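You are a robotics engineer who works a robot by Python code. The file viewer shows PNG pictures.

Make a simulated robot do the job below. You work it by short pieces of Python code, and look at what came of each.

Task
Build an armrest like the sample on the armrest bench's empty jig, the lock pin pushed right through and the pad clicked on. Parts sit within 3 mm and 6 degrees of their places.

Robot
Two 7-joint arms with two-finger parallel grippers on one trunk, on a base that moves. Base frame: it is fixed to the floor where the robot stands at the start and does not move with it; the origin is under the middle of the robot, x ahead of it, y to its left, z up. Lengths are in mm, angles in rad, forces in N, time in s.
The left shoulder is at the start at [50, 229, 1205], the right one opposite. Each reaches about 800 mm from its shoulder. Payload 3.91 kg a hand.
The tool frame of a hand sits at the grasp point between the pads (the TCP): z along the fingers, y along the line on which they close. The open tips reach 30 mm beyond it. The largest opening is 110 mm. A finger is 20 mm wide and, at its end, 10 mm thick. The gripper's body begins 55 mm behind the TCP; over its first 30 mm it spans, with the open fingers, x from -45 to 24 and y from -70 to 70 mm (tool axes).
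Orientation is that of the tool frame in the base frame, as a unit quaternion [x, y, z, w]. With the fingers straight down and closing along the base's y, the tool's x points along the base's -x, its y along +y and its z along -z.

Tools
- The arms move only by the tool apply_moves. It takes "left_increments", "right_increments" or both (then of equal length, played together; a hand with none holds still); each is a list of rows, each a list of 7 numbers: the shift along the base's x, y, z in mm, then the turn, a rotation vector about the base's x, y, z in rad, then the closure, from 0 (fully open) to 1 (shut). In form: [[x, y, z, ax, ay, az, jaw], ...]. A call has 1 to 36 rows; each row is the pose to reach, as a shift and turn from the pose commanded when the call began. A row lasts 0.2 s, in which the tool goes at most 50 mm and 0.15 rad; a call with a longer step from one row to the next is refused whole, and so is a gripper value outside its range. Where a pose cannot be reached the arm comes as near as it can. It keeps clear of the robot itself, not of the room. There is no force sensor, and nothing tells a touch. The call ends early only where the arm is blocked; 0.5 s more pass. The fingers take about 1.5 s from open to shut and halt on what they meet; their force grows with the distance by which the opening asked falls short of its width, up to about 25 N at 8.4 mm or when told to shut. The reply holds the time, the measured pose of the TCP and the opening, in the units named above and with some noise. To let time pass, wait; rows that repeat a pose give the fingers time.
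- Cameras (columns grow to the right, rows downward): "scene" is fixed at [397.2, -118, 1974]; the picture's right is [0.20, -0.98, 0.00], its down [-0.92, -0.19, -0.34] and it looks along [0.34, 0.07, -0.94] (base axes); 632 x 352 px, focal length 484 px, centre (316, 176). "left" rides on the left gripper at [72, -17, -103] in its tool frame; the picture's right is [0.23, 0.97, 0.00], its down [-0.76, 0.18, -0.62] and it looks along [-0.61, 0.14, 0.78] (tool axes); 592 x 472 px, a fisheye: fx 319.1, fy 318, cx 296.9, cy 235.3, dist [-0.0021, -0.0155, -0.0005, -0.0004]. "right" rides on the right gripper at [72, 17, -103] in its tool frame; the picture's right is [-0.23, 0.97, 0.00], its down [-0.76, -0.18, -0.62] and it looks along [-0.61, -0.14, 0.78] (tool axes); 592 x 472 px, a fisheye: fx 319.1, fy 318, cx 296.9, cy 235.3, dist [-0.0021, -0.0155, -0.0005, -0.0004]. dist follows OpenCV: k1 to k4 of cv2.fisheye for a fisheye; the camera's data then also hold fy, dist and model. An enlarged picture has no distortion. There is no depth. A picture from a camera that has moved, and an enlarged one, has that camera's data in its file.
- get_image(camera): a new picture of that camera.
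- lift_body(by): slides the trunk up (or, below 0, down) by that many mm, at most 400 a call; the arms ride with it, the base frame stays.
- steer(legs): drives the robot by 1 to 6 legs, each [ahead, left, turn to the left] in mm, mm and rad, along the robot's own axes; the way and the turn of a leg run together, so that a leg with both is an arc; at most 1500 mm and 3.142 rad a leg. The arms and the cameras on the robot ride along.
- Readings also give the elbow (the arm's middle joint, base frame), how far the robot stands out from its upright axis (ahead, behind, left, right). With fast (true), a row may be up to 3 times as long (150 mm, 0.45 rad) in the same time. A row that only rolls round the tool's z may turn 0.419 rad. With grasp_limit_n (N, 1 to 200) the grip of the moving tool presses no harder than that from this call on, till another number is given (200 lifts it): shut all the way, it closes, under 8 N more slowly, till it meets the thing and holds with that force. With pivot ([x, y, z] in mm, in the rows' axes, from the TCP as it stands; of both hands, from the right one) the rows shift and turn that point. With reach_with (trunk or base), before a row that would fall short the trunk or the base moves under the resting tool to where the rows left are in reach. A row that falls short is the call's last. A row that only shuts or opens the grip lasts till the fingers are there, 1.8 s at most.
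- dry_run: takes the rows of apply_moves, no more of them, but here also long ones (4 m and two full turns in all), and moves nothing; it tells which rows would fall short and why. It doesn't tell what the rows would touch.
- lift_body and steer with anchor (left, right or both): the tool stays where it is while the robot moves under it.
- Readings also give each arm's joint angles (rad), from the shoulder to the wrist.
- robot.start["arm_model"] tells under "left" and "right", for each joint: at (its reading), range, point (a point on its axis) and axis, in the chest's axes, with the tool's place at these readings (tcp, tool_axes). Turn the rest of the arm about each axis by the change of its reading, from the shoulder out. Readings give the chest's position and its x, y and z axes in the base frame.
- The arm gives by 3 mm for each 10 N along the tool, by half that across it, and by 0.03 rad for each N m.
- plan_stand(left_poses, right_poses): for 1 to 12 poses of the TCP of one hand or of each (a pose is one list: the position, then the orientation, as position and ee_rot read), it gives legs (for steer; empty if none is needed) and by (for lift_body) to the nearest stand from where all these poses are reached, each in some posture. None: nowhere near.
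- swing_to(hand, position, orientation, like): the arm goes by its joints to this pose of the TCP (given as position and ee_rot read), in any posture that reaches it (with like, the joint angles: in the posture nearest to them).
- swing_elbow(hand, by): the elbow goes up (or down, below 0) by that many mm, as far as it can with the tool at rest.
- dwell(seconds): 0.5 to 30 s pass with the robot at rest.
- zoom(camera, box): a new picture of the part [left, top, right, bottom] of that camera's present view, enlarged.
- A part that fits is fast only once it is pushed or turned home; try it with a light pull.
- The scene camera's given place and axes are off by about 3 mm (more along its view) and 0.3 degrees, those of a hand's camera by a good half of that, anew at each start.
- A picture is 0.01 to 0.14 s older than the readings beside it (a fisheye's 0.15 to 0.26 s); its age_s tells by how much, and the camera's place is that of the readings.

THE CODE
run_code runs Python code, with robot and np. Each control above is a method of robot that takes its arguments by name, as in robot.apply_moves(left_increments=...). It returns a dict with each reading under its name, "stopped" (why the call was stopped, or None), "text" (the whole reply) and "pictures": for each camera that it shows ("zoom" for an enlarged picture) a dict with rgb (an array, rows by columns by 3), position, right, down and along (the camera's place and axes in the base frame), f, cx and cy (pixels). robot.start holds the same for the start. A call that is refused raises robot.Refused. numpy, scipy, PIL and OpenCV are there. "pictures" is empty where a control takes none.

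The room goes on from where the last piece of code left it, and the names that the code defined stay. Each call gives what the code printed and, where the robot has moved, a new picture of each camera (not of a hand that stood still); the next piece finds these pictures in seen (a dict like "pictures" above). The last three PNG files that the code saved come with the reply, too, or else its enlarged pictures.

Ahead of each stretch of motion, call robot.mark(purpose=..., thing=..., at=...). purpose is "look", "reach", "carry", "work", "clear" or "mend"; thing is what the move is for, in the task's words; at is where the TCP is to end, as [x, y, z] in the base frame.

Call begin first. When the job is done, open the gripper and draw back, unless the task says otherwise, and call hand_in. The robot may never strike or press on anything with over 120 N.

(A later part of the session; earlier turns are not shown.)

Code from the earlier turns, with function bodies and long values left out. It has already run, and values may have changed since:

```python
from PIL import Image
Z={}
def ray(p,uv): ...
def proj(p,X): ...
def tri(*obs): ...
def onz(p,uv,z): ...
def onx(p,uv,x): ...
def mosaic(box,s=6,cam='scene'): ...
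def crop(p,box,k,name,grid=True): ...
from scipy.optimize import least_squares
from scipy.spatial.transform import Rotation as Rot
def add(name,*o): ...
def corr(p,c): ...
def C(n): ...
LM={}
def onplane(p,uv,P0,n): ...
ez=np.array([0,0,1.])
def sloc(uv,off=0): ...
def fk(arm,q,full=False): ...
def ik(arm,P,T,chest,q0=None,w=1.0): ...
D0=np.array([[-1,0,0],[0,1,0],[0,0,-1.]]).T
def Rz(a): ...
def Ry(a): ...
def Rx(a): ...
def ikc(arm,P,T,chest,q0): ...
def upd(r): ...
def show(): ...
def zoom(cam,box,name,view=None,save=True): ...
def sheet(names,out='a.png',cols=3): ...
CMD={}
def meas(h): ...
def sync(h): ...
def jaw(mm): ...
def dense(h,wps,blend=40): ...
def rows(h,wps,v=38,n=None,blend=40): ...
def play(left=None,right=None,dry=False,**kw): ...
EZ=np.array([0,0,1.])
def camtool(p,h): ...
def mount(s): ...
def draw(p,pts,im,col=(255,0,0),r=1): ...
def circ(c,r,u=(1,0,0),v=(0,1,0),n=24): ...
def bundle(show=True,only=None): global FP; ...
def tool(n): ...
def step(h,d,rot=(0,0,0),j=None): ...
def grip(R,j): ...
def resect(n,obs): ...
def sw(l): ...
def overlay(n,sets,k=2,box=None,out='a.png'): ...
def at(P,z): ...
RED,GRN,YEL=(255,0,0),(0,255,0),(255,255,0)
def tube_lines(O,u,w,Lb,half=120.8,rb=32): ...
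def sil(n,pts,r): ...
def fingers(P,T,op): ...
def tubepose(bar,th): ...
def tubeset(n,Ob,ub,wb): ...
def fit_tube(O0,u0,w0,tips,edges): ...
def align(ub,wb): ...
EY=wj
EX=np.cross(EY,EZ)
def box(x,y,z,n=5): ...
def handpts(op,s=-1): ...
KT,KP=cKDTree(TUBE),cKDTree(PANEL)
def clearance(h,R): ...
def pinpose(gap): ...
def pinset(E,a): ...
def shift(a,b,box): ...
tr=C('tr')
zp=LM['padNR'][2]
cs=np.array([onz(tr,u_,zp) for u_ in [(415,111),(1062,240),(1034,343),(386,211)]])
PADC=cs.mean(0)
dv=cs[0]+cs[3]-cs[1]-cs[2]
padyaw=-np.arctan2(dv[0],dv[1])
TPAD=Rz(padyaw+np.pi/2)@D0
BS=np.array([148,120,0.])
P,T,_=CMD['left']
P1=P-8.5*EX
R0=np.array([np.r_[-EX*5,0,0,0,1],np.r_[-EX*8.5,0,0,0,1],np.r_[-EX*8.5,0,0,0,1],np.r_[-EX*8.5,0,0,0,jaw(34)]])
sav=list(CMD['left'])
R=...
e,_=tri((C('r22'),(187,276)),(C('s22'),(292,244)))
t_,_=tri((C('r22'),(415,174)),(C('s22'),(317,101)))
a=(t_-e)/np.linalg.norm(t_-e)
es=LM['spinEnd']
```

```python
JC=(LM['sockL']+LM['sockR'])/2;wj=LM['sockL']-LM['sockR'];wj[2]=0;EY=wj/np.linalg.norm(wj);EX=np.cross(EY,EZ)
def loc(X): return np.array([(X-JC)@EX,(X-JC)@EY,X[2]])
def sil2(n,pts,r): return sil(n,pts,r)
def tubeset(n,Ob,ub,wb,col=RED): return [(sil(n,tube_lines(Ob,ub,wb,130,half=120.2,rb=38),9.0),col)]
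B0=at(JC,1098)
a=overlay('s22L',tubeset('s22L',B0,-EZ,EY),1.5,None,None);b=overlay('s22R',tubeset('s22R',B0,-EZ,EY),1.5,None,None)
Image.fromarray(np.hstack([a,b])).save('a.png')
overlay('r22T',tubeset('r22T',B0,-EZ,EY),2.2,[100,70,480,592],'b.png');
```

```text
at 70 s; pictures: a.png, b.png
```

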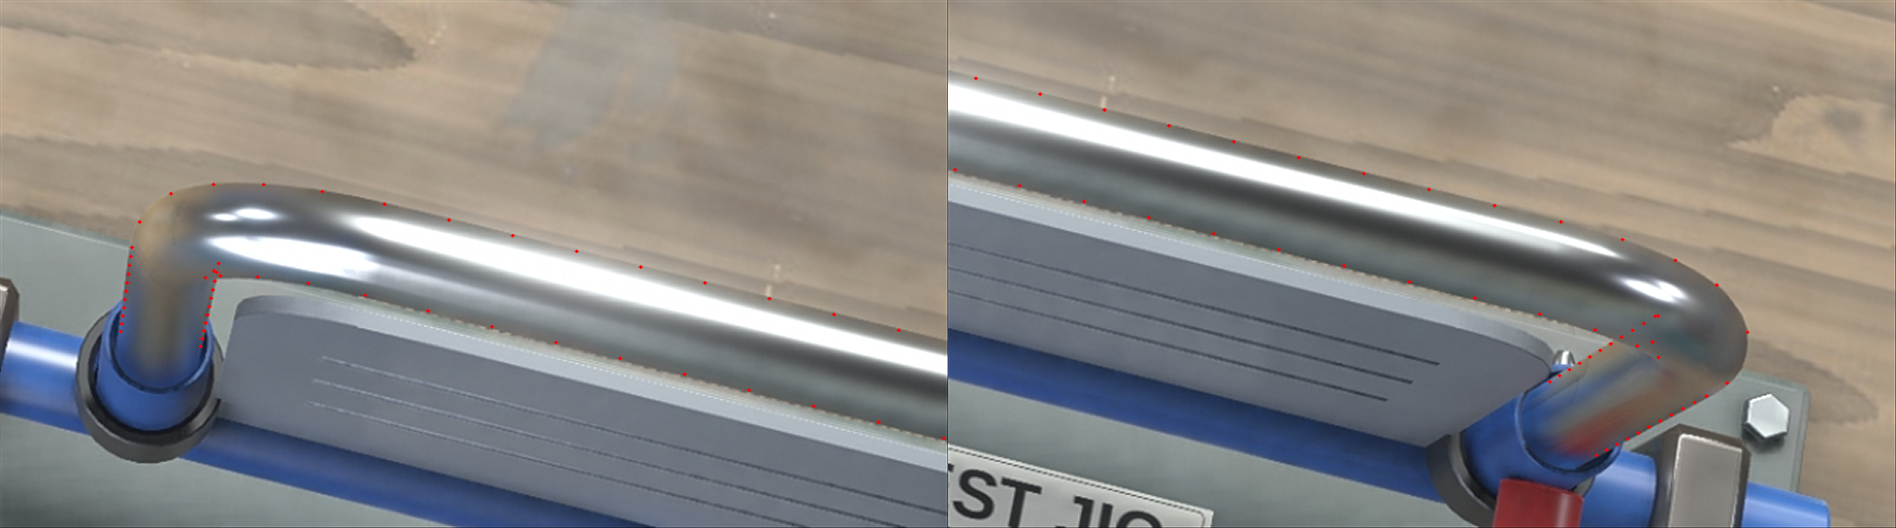

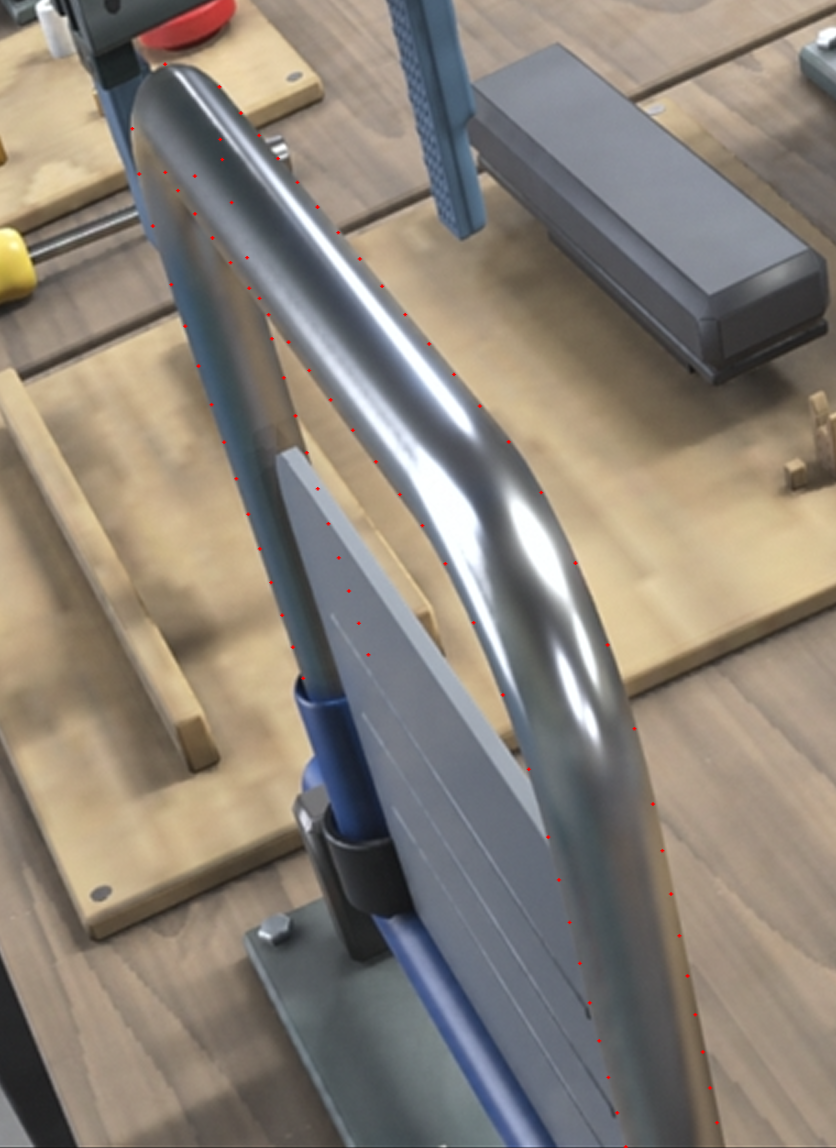

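```python
robot.mark(purpose='reach',thing='pad',at=[833,224,897])
r=upd(robot.steer(legs=[[150,118,0]]));show()
sync('left');sync('right')
zoom('left',[150,0,430,280],'l23',23);zoom('right',[200,0,420,220],'r23',23)
```

```text
left [833.5 224.5 985.5] [-0.704, 0.711, -0.001, 0.002] 76.4 [ 1.63  0.73 -1.79  1.06 -1.44  1.43 -1.27] [542.3, 295.6, 1214.9]
right [ 659.3 -475.6 1170.6] [0.674, 0.479, 0.459, -0.327] 99.9 [ 1.81  1.67 -1.68  1.81 -0.46  1.18 -1.25] [306.0, -668.1, 1200.6]
t 72.1 base [255.5, -128.7, 0.018] [256.0, -129.8, 1205.7] [640.0, 295.0, 484.0, 594.0]
at 72 s; pictures: scene, right, left, l23.png, r23.png
```

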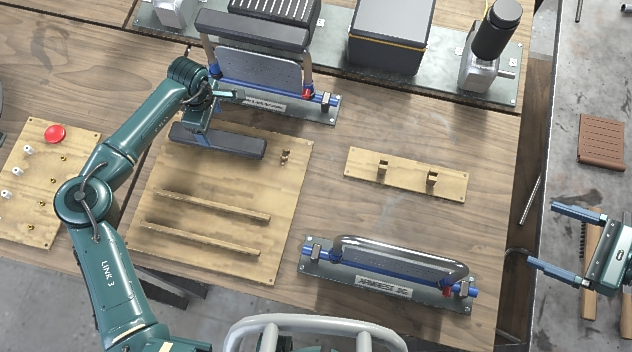

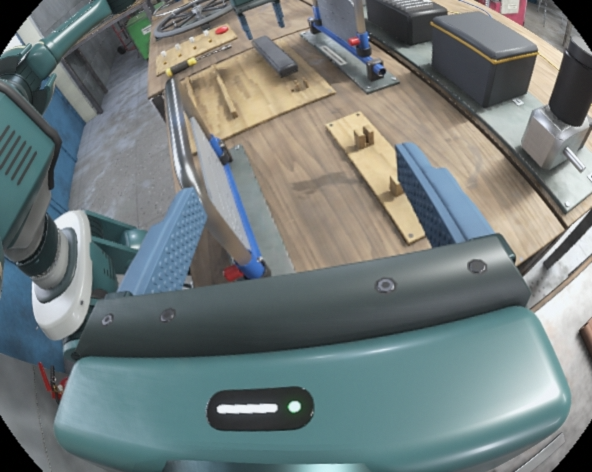

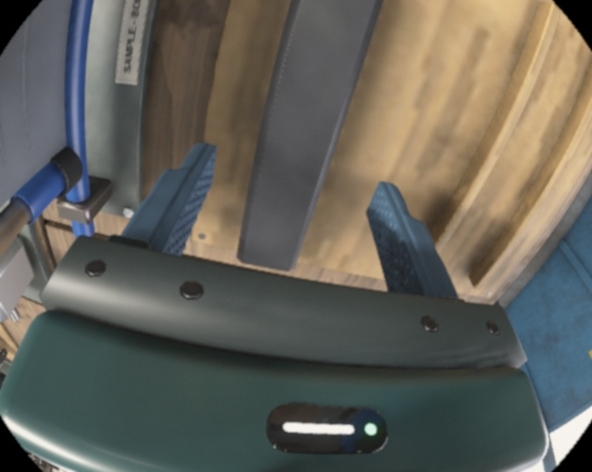

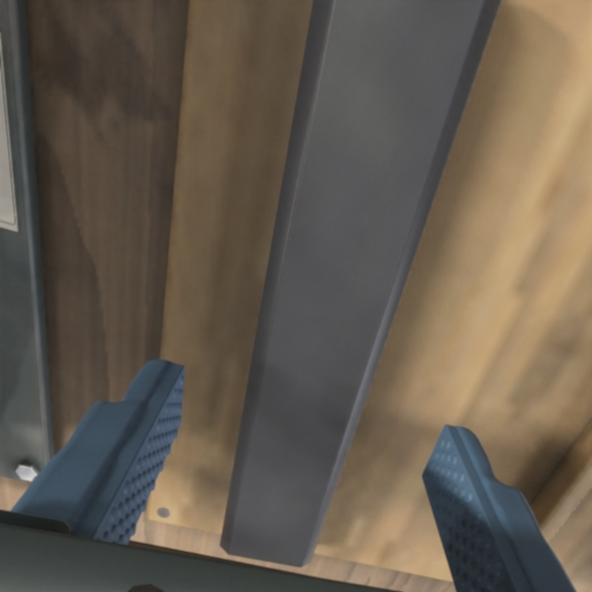

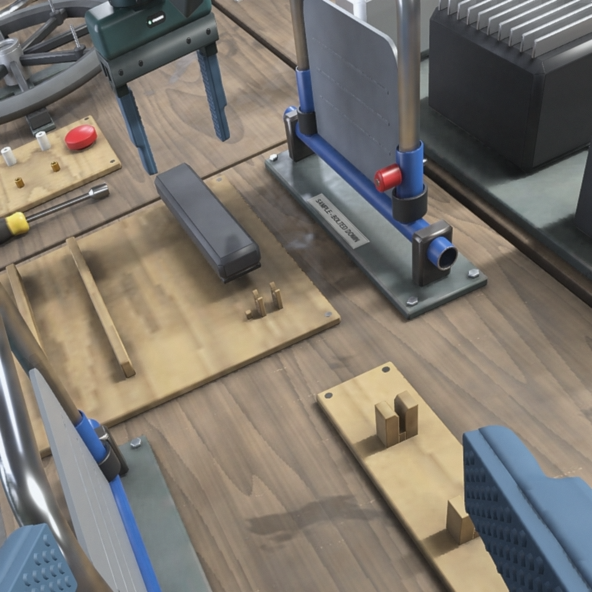

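```python
resect('l23',[('l23','nailFL',(163.5,512.5)),('l23','sbolt',(26,472))])
Pt,Tt=tool('l23');print(Pt,meas('left')[0])
def padset(Ct,Rp):
    def rect(hx,hy,z,n=14): return [Ct+Rp@[sx*hx,y,z] for sx in(-1,1) for y in np.linspace(-hy,hy,n)]+[Ct+Rp@[x,sy*hy,z] for sy in(-1,1) for x in np.linspace(-hx,hx,5)]
    return [(rect(19.2,114,0),RED),(rect(24.2,119,-5),GRN),(rect(12.5,70,-43,8),YEL)]
S=padset(PADC,Rz(padyaw))
Image.fromarray(np.hstack([overlay(n,S,1.1,None,None) for n in('l23','l14_pad','l14_pad2')])).save('a.png')
print(Tt.T@(PADC-Pt),1000*Rot.from_matrix(TPAD@Tt.T).as_rotvec())
```

```text
resect [-1.6  -0.12 -0.7   0.18 -1.45 -0.21] 2.0008560893495915
[834.68 226.03 986.04] [833.5 224.5 985.5]
[ 1.83  1.77 84.03] [-0.3   3.71 -0.85]
at 72 s; pictures: a.png
```

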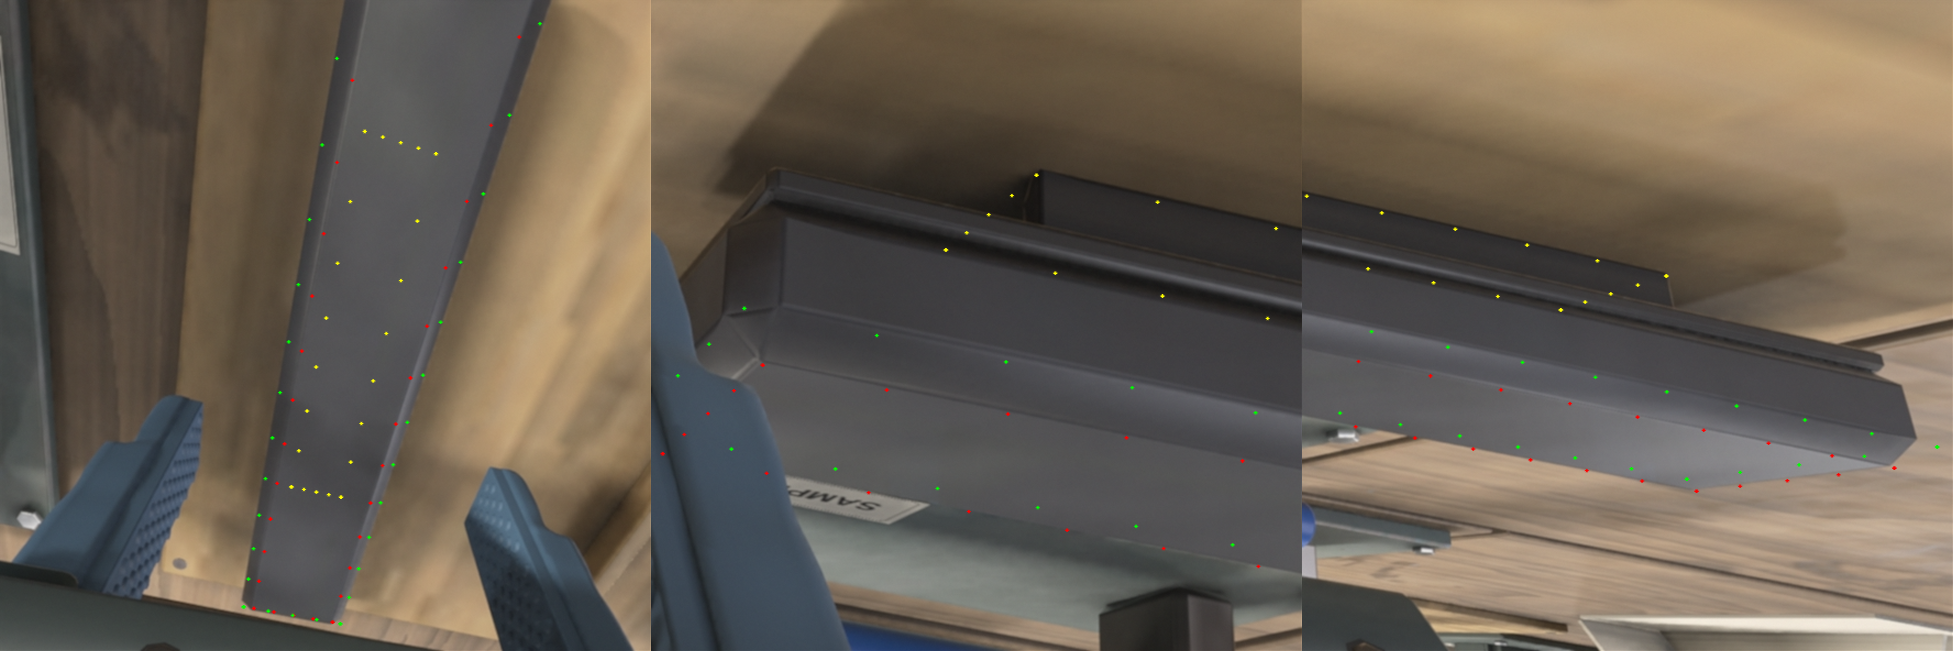

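```python
d=at(PADC,897)-(Pt*.7+meas('left')[0]*.3);print(d)
R=grip(rows('left',[step('left',d,[0,.003,0],jaw(64))],v=24),1.0)
play(left=R)
zoom('left',[150,0,430,280],'l24',24);zoom('scene',[160,110,280,175],'s24')
```

```text
[ -1.12  -1.32 -88.88]
left at [831.8 222.5 896.3] err [-0.58 -0.68 -0.32] mrad [1.45 4.06 1.41] open 49.5 q [ 1.46  0.68 -1.8   0.98 -1.47  1.28 -1.3 ] chest [256.2, -129.8, 1205.7]
at 75 s; pictures: scene, left, l24.png, s24.png
```

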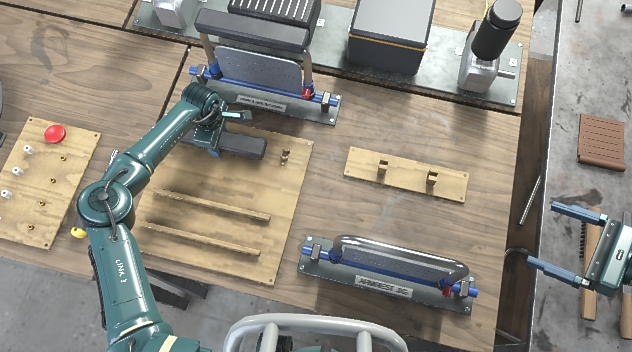

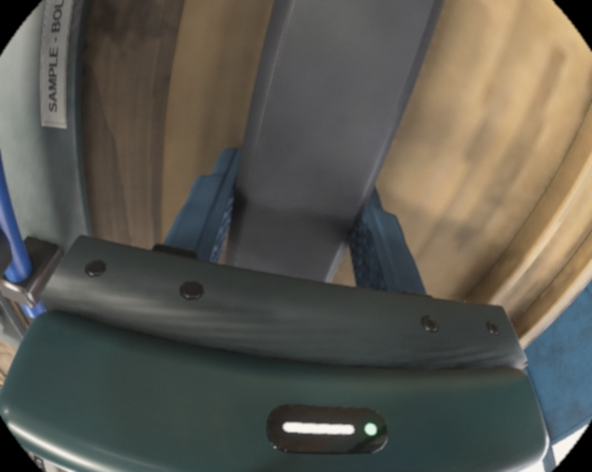

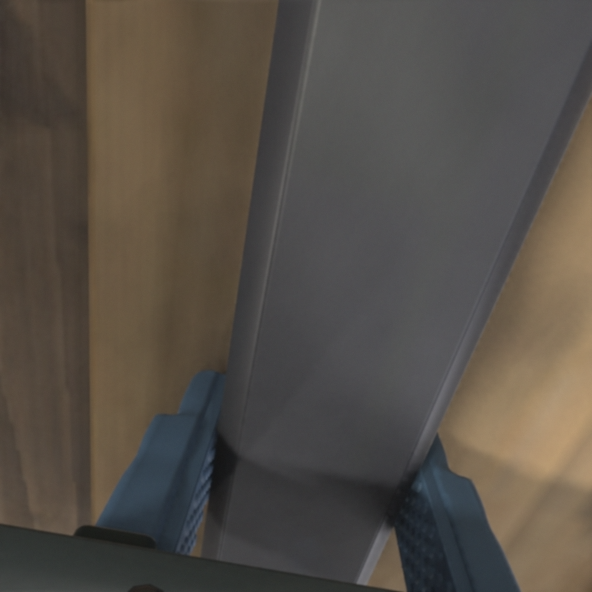

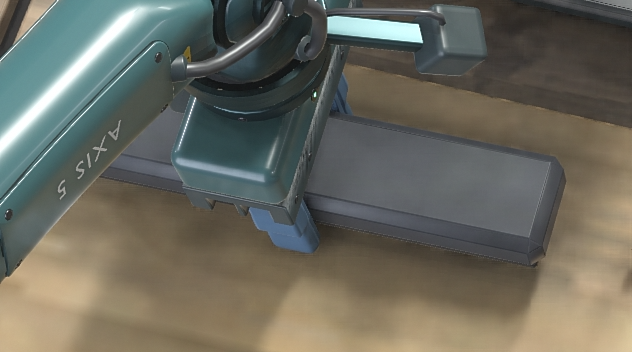

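```python
P,T,_=CMD['left'];yj=np.arctan2(EX[1],EX[0])
PADG=PADC+[-0.4,0,0];dyaw=yj-padyaw
Tn=Rz(dyaw)@Ry(-0.001)@T;pt=T.T@(PADG-P)
goal=lambda z:at(JC,z)-Tn@pt
R=rows('left',[(P+[0,0,90],None,None),([700,70,1178],Tn,None),(goal(1186),Tn,None),(goal(1158),Tn,None)],v=42,blend=[50,110,25])
print(len(R),goal(1158))
pp=box((-25,25),(-119,119),(-43,0),12)
print([int(KT.query(PADG+e[:3]+pp@Rot.from_rotvec(e[3:6]).as_matrix().T)[0].min()-9) for e in R])
r=play(left=R,dry=True)
if 'every row' in r['text']:
    robot.mark(purpose='carry',thing='pad',at=goal(1135).round().tolist())
    play(left=R)
    zoom('scene',[320,205,420,261],'s25L');zoom('scene',[395,225,495,281],'s25R');zoom('right',[120,30,270,210],'r25',25)
```

```text
22 [ 600.9  -234.89 1152.63]
[288, 288, 288, 285, 268, 241, 212, 183, 155, 127, 100, 76, 56, 44, 39, 35, 35, 35, 35, 25, 12, 7]
every row is in reach
left at [ 601.2 -235.9 1151.5] err [ 0.3  -1.01 -1.13] mrad [-1.32  2.29 -1.06] open 49.5 q [ 2.03 -0.07 -1.59  1.52 -1.11  1.55 -0.05] chest [256.3, -129.9, 1205.9]
at 79 s; pictures: scene, left, s25L.png, s25R.png, r25.png
```

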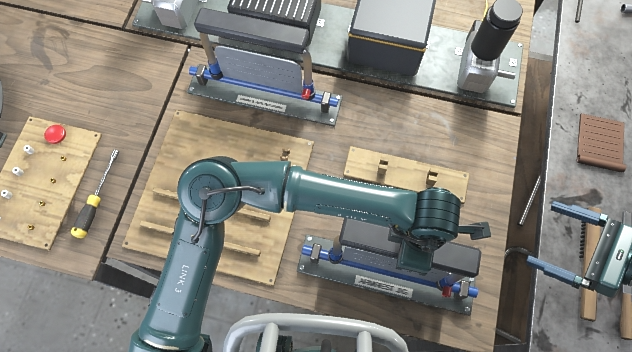

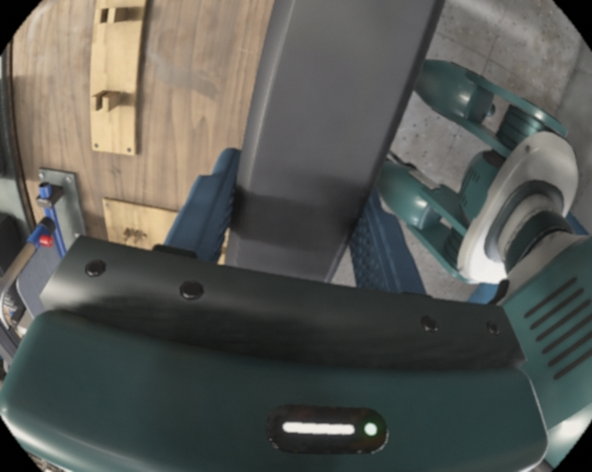

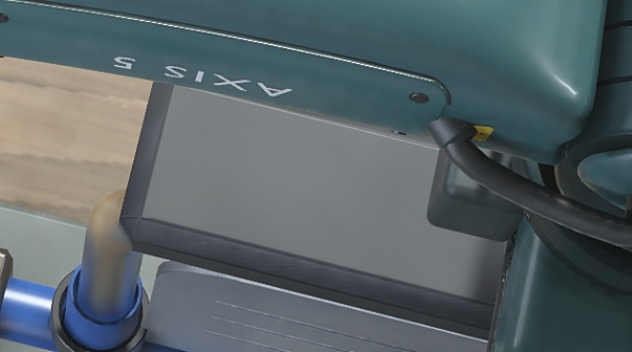

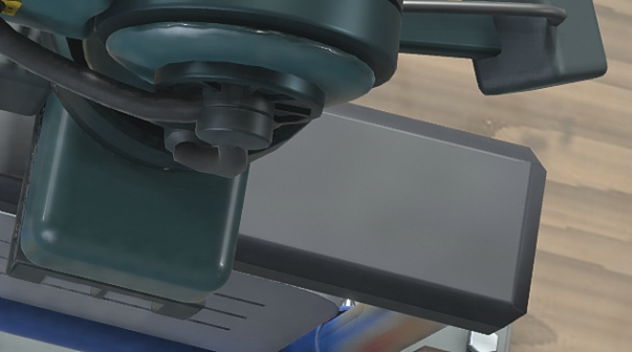

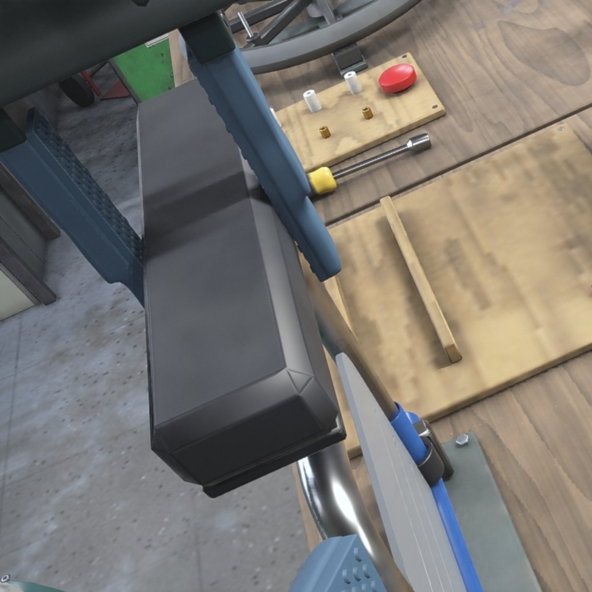

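```python
resect('r25',[('r25','boltLf',(463,438)),('r25','bn2',(435,107)),('r25','nailFL',(562,128))])
def fit_pad(C0,obs):
    def un(x): return C0+x[:3],Rot.from_rotvec(x[3:]*1e-3).as_matrix()@Rz(yj)
    def f(x):
        c,Rp=un(x);r=[]
        for n,uv,(sx,sy) in obs:
            o,d=ray(C(n),uv);v=c+Rp@[sx*19.2,sy*114,0]-o;r+=list((v-d*(v@d))/.4)
        return np.r_[r,x[:2]/20,x[2]/2,x[3:5]/5,x[5]/20]
    s=least_squares(f,np.zeros(6));print('res',np.abs(s.fun).max(),'centre',loc(un(s.x)[0]),'mrad',s.x[3:]);return un(s.x)
c,Rp=fit_pad(at(JC,1157),[('s25L',(141,217),(-1,1)),('s25R',(531,163),(1,-1)),('s25R',(513,305),(-1,-1)),('r25',(286,368),(1,-1)),('r25',(155,427),(-1,-1))])
S=padset(c,Rp)[:1]
Image.fromarray(np.hstack([overlay('s25L',S,1.6,[60,0,460,352],None),overlay('s25R',S,1.6,[230,0,630,352],None),overlay('r25',S+tubeset('r25',B0,-EZ,EY,GRN),1.6,[100,200,450,552],None)])).save('a.png')
sm=C('smp');SL=onz(sm,(245,513),LM['sockL'][2]);SR=onz(sm,(1050,691),LM['sockL'][2]);S0=(SL+SR)/2;ey=(SL-SR)/np.linalg.norm(SL-SR);ex=np.cross(ey,ez)
print('sample corners',sloc((146,77),19.2),sloc((1031,252),19.2),sloc((992,376),-19.2),sloc((106,193),-19.2))
print('plate underside below top',onplane(C('l14_pad'),(400,212),PADC+Rz(padyaw)@[-22.5,0,0],Rz(padyaw)@[1,0,0])[2]-PADC[2])
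```

```text
resect [ 0.16  0.06 -0.16  1.29 -0.68 -0.59] 1.6458789963732556
res 2.3676517836439714 centre [  -0.66   -1.49 1160.64] mrad [-1.95  0.61 -7.23]
sample corners [  19.2   117.79 1131.64] [  19.2  -114.24 1136.41] [ -19.2  -114.59 1137.71] [ -19.2  114.2 1134.9]
plate underside below top -28.239544466823872
at 79 s; pictures: a.png
```

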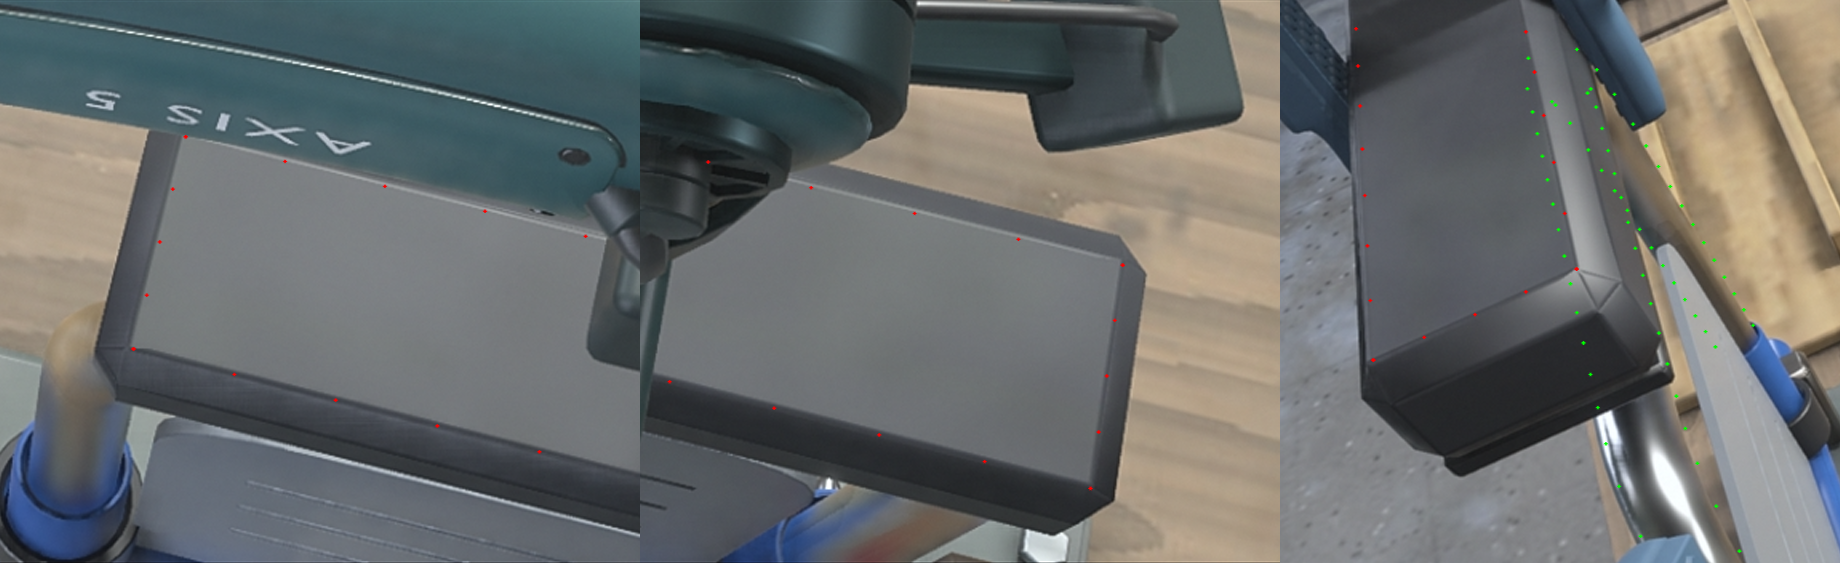

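```python
cc=0.6*EX+1.7*EY;rr=[0.001,0,0.006]
R=rows('left',[step('left',cc+[0,0,-4],rr),step('left',cc+[0,0,-25],rr)],n=8,blend=2)
play(left=R)
zoom('scene',[320,205,420,261],'s26L');zoom('scene',[395,225,495,281],'s26R');zoom('right',[120,30,270,210],'r26',26)
```

```text
left at [ 601.6 -233.2 1129.4] err [0.03 0.02 1.77] mrad [-2.34  2.28  1.43] open 49.5 q [ 1.99 -0.06 -1.62  1.55 -1.15  1.51 -0.03] chest [255.9, -129.8, 1206.0]
at 81 s; pictures: scene, left, s26L.png, s26R.png, r26.png
```

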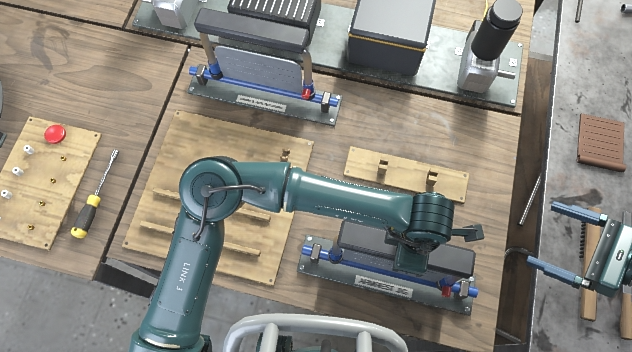

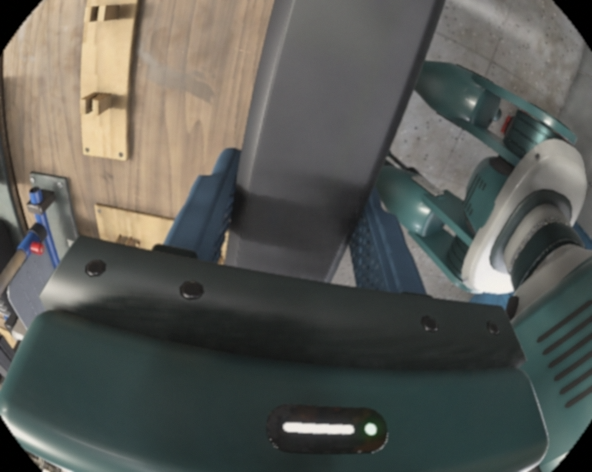

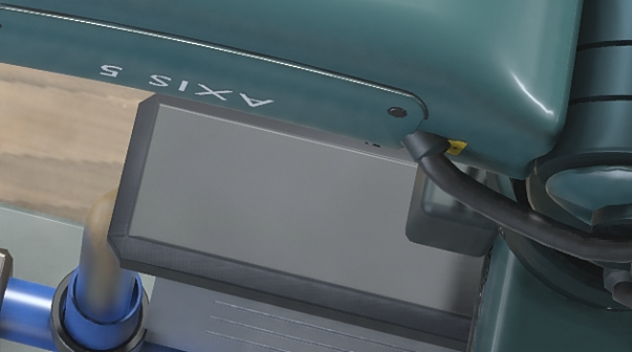

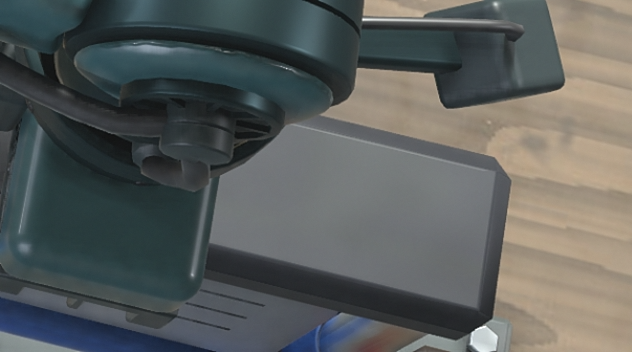

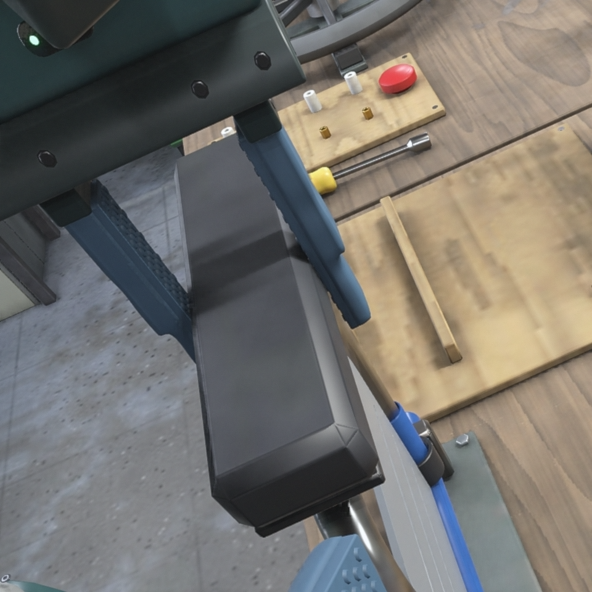

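```python
resect('r26',[('r26','boltLf',(463,438)),('r26','bn2',(435,107)),('r26','nailFL',(562,128))])
c26,Rp=fit_pad(at(JC,1137),[('s26L',(129,234),(-1,1)),('s26L',(160,104),(1,1)),('s26R',(495,171),(1,-1)),('s26R',(478,309),(-1,-1)),('r26',(334.5,422),(1,-1)),('r26',(214,476),(-1,-1))])
print(camtool(Z['l24'],'left')[0],camtool(seen['left'],'left')[0])
```

```text
resect [ 0.26  0.07 -0.13  1.21 -0.52 -0.54] 1.6680071564071852
res 3.654345869246427 centre [   0.05    1.25 1137.96] mrad [0.33 1.28 0.62]
[831.92 222.18 895.81] [ 600.94 -232.12 1129.61]
at 81 s; pictures: none, as the robot has not moved
```

```python
robot.mark(purpose='work',thing='pad',at=[601,-234,1127])
R=rows('left',[step('left',-0.7*EY+[0,0,-11])],n=5);R=np.vstack([R,R[-1:]])
play(left=R)
zoom('scene',[320,205,420,261],'s27L');zoom('scene',[395,225,495,281],'s27R');zoom('right',[120,30,270,210],'r27',27)
def track(a,b):
    print('pad end',shift('r'+a,'r'+b,[300,405,380,470]),'finger',shift('r'+a,'r'+b,[335,290,378,335]),'bolt',shift('r'+a,'r'+b,[440,420,490,470]),'sceneR',shift('s'+a+'R','s'+b+'R',[470,145,525,195]),'sceneL',shift('s'+a+'L','s'+b+'L',[125,88,175,130]))
track('26','27')
```

```text
left at [ 600.4 -234.4 1129.3] err [-1.14 -0.49 12.67] mrad [-6.65 -1.89 -1.41] open 49.5 q [ 1.99 -0.06 -1.62  1.56 -1.15  1.5  -0.03] chest [255.1, -128.5, 1204.2]
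pad end (array([5.63, 7.07]), 0.99) finger (array([4.01, 4.88]), 1.0) bolt (array([ 1.04, -0.1 ]), 0.99) sceneR (array([0.25, 3.94]), 0.98) sceneL (array([0.1 , 5.67]), 0.93)
at 82 s; pictures: scene, s27L.png, s27R.png, r27.png
```

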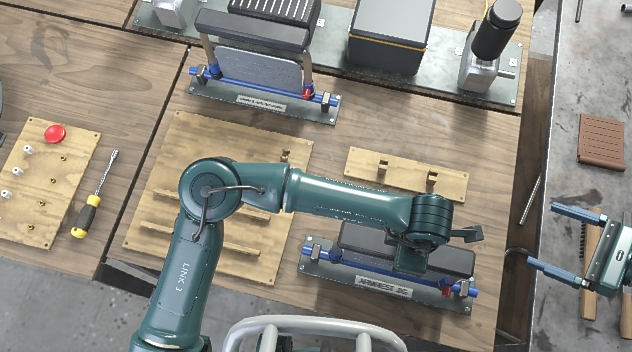

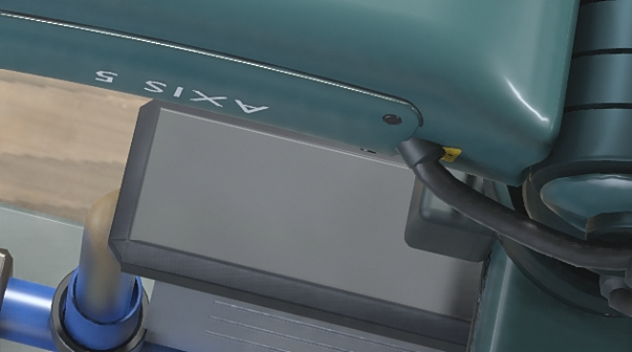

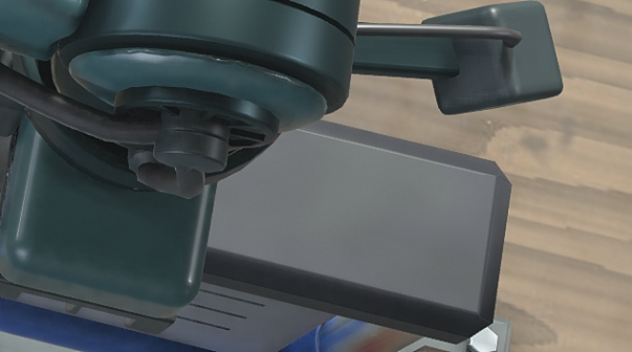

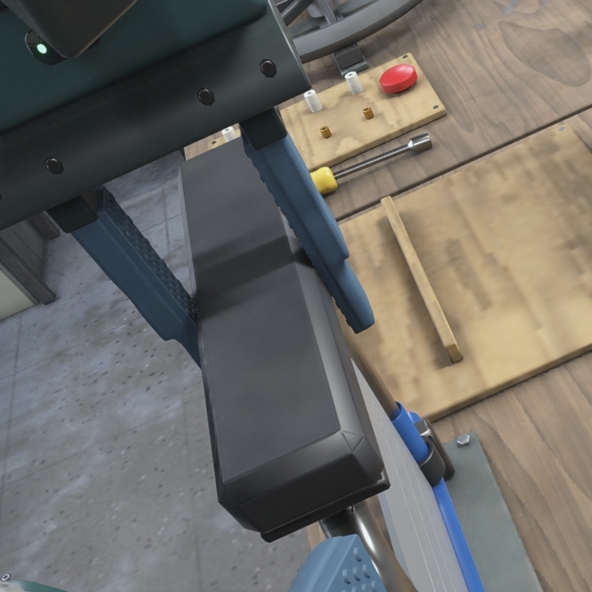

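```python
resect('r27',[('r27','boltLf',(464,438)),('r27','bn2',(436,107)),('r27','nailFL',(563,128))])
c27,Rp=fit_pad(at(JC,1136),[('s27L',(129,239.7),(-1,1)),('s27L',(160.1,109.7),(1,1)),('s27R',(495.2,175),(1,-1)),('s27R',(478.2,313),(-1,-1)),('r27',(340.1,429.1),(1,-1)),('r27',(219.6,483),(-1,-1))])
R=rows('left',[step('left',[0,0,15])],n=5);R=np.vstack([R,R[-1:]])
play(left=R)
zoom('scene',[320,205,420,261],'s28L');zoom('scene',[395,225,495,281],'s28R');zoom('right',[120,30,270,210],'r28',28)
track('27','28');track('26','28')
```

```text
resect [ 0.2   0.07 -0.2   1.39 -0.45 -0.09] 1.9775875726222125
res 3.549266851256334 centre [  -0.68    0.69 1135.89] mrad [0.95 1.23 3.64]
left at [ 599.9 -232.4 1129.9] err [-1.64  1.51 -1.73] mrad [-5.16  2.33 -1.4 ] open 49.5 q [ 2.01 -0.05 -1.63  1.56 -1.13  1.49 -0.04] chest [256.9, -130.3, 1204.9]
pad end (array([-5.71, -4.8 ]), 0.99) finger (array([-3.88, -2.46]), 0.99) bolt (array([-1.13,  0.66]), 0.99) sceneR (array([ 0.93, -2.96]), 0.99) sceneL (array([ 0.31, -5.01]), 0.92)
pad end (array([-0.03,  2.25]), 1.0) finger (array([-0.06,  2.36]), 1.0) bolt (array([-0.28,  0.48]), 0.98) sceneR (array([1.2 , 0.92]), 1.0) sceneL (array([0.12, 1.69]), 0.98)
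at 84 s; pictures: scene, s28L.png, s28R.png, r28.png
```

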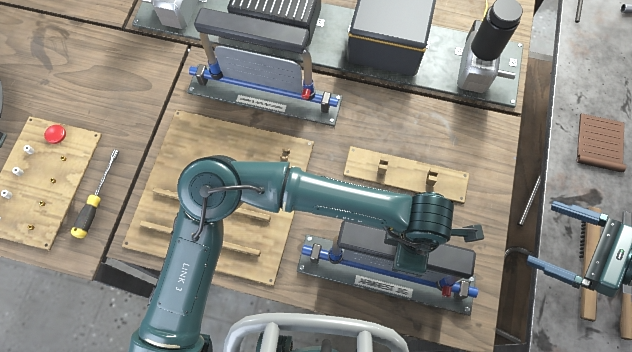

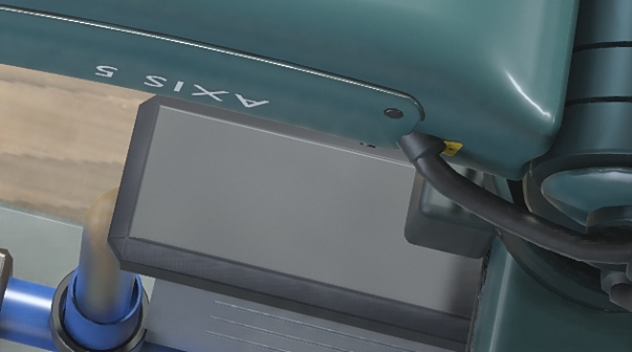

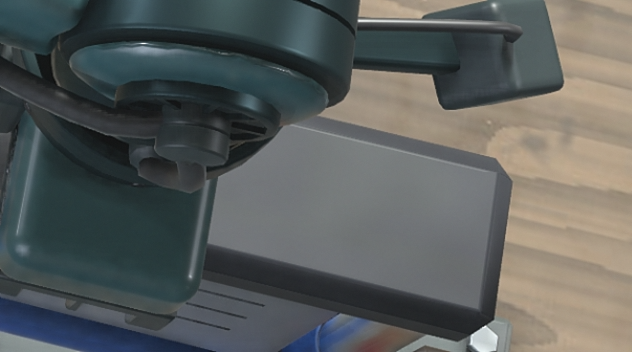

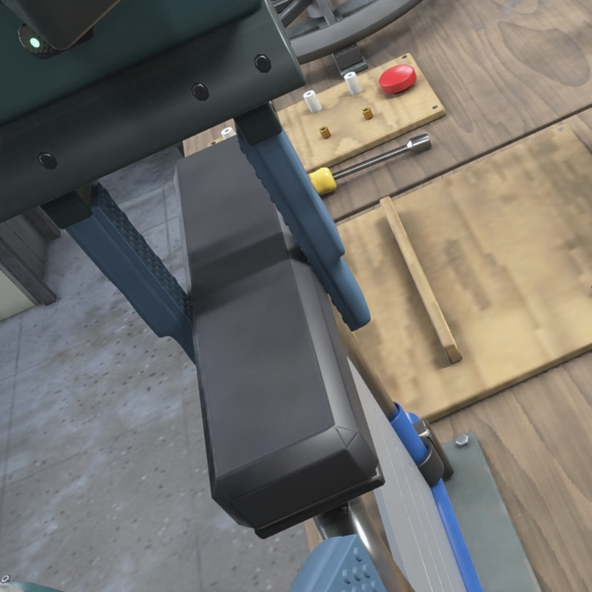

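```python
R=rows('left',[step('left',[0,0,3])],n=2)
play(left=R)
zoom('scene',[320,205,420,261],'s29L');zoom('scene',[395,225,495,281],'s29R');zoom('right',[120,30,270,210],'r29',29)
track('28','29')
```

```text
left at [ 601.7 -234.8 1130.7] err [ 0.16 -0.89 -3.93] mrad [0.54 5.06 1.43] open 49.5 q [ 2.01 -0.07 -1.63  1.55 -1.13  1.5  -0.04] chest [257.0, -130.5, 1205.0]
pad end (array([0.84, 0.1 ]), 1.0) finger (array([ 0.12, -1.4 ]), 1.0) bolt (array([-0.09, -0.21]), 0.99) sceneR (array([ 5.35, -0.97]), 0.98) sceneL (array([ 5.52, -2.35]), 0.97)
at 84 s; pictures: scene, s29L.png, s29R.png, r29.png
```

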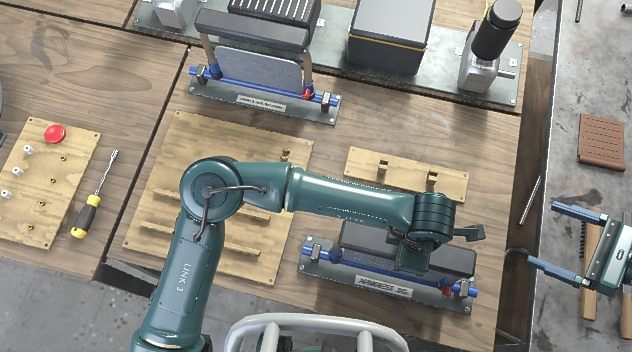

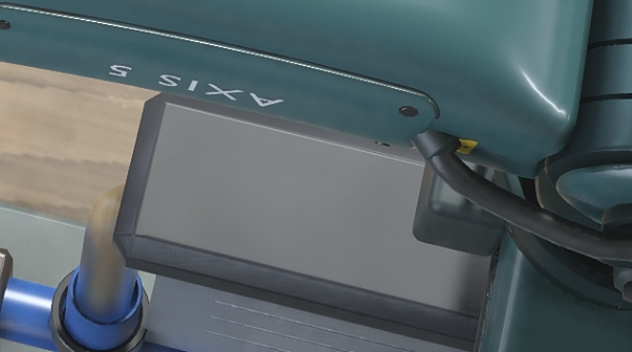

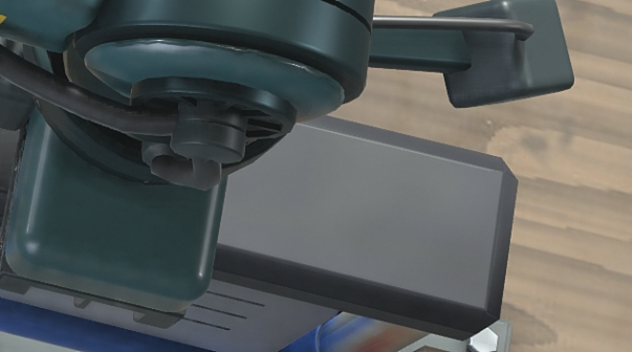

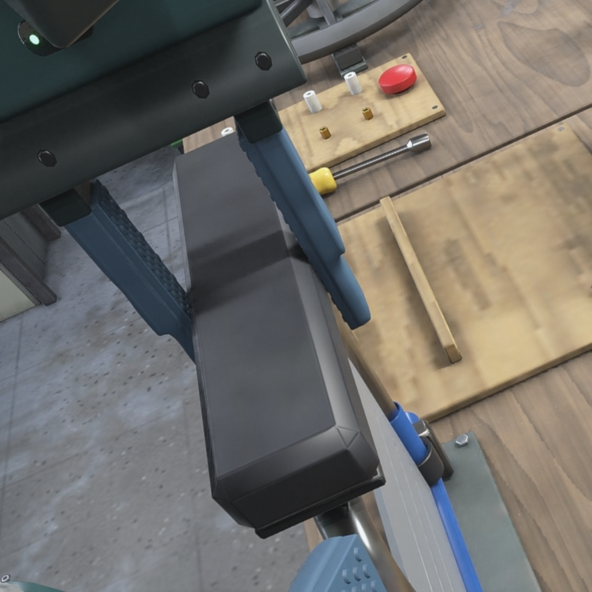

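```python
R0=np.array([[0,0,-4,0,0,0,1],[0,0,-8.5,0,0,0,1],[0,0,-8.5,0,0,0,1],[0,0,-8.5,0,0,0,jaw(80)]],float)
sav=list(CMD['left']);P,T,_=sav;P1=P+[0,0,-8.5];CMD['left']=[P1,T,jaw(80)]
R=rows('left',[(P1+[0,0,85],None,jaw(95)),([600,-40,1235],None,0.0)],v=40,blend=35);CMD['left']=sav
RR=np.vstack([R0,R+[0,0,-8.5,0,0,0,0]])
r=play(left=RR,dry=True)
if 'every row' in r['text']:
    robot.mark(purpose='clear',thing='pad',at=[600,-40,1235])
    play(left=RR)
    zoom('scene',[320,205,420,261],'s30L');zoom('scene',[395,225,495,281],'s30R');zoom('right',[120,60,300,300],'r30',30)
```

```text
every row is in reach
left at [ 601.9  -40.1 1233.7] err [ 1.9 -0.1 -1.3] mrad [-1.   -1.99  1.42] open 109.1 q [ 2.12  0.53 -1.47  1.86 -1.    1.78 -0.21] chest [256.5, -129.8, 1205.2]
at 89 s; pictures: scene, left, s30L.png, s30R.png, r30.png
```

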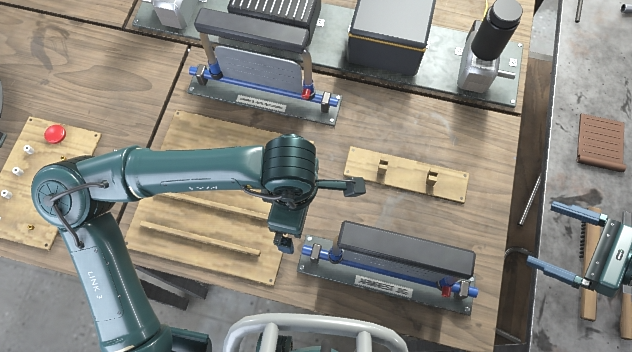

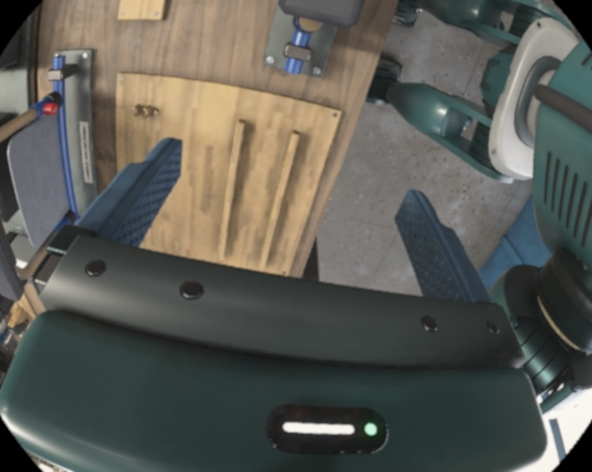

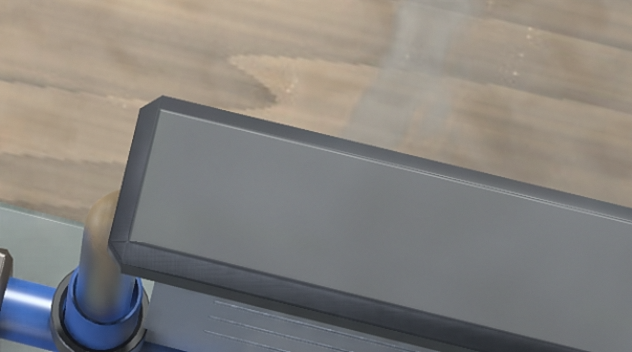

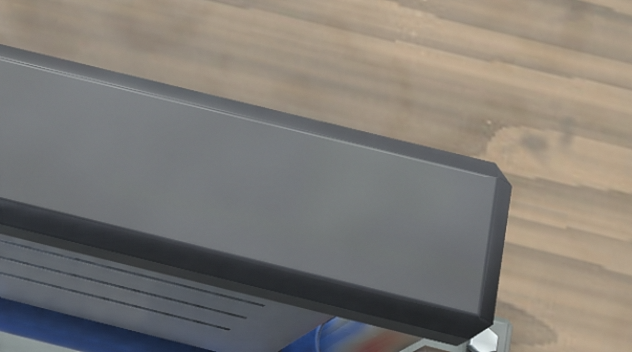

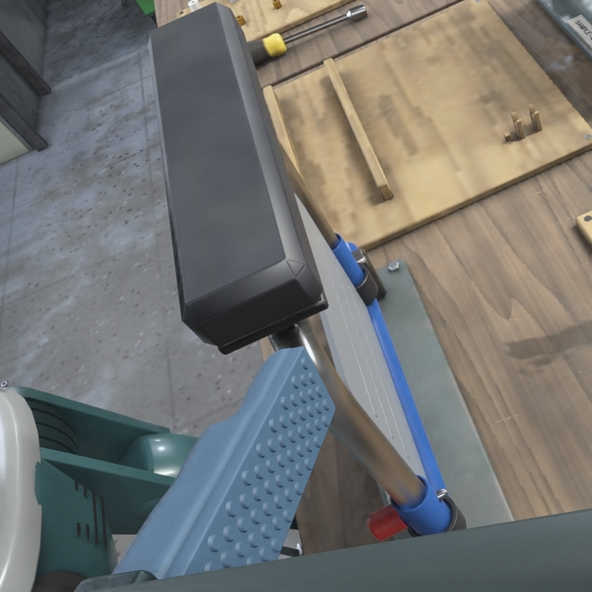

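```python
resect('r30',[('r30','boltLf',(394,264.5)),('r30','nailFR',(587,140))])
c30,Rp=fit_pad(at(JC,1136),[('s30L',(129,241),(-1,1)),('s30L',(160.5,110.5),(1,1)),('s30R',(495.5,178),(1,-1)),('s30R',(478.5,316),(-1,-1)),('r30',(286,258),(1,-1)),('r30',(185,304),(-1,-1))])
zoom('scene',[410,255,490,315],'s30P');zoom('right',[215,235,285,300],'r30P',30)
print('pin shift since release, px',shift('s22','s30P',[265,205,335,255]),'clamp',shift('s22','s30P',[350,170,430,265]))
print('left ring shift since the panel was set',shift('s25L','s30L',[50,315,150,345]))
zoom('scene',[170,0,500,325],'all')
```

```text
resect [ 0.24 -0.35 -0.57  1.39  0.75 -0.55] 2.4093950369935158
res 1.9535026140347966 centre [  -0.85    0.58 1135.49] mrad [1.24 0.27 3.78]
pin shift since release, px (array([-2.85, -0.12]), 0.93) clamp (array([ 0.01, -0.04]), 0.99)
left ring shift since the panel was set (array([-0.01,  0.04]), 0.99)
at 89 s; pictures: s30P.png, r30P.png, all.png
```

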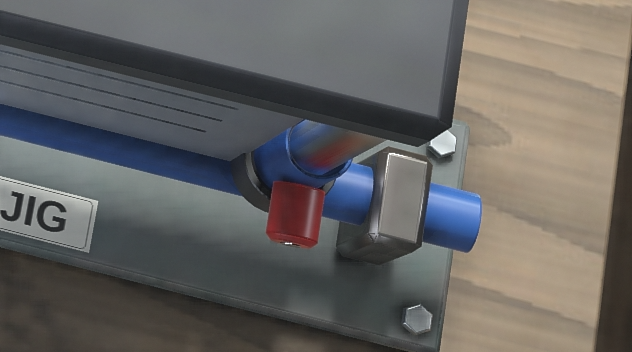

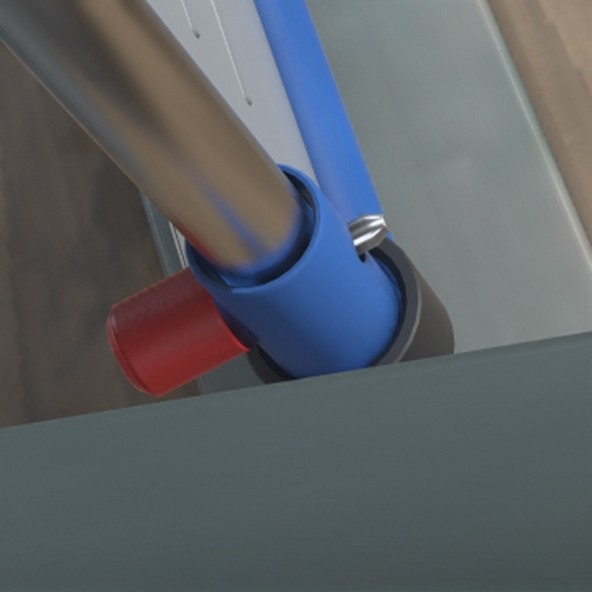

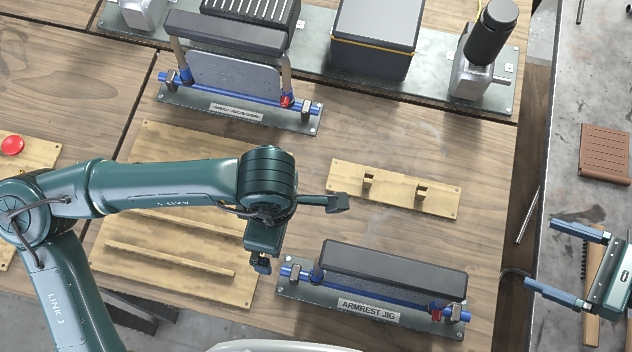

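```python
e=onz(C('s30P'),(289.2,243.9),946.1);t_=onz(C('r30P'),(386,227),946.3)
a=(t_-e)/np.linalg.norm(t_-e)
print('end',(e-LM['sockR'])@EX,(e-LM['sockR'])@EY,'tip',(t_-LM['sockR'])@EX,(t_-LM['sockR'])@EY,'yaw deg',np.degrees(a@EY))
```

```text
end -33.20017027763826 0.9182134990531512 tip 18.264356555295755 0.3696473674014202 yaw deg -0.6106828023907205
at 89 s; pictures: none, as the robot has not moved
```

Request:
hand_in()

```text
Handed in.
```

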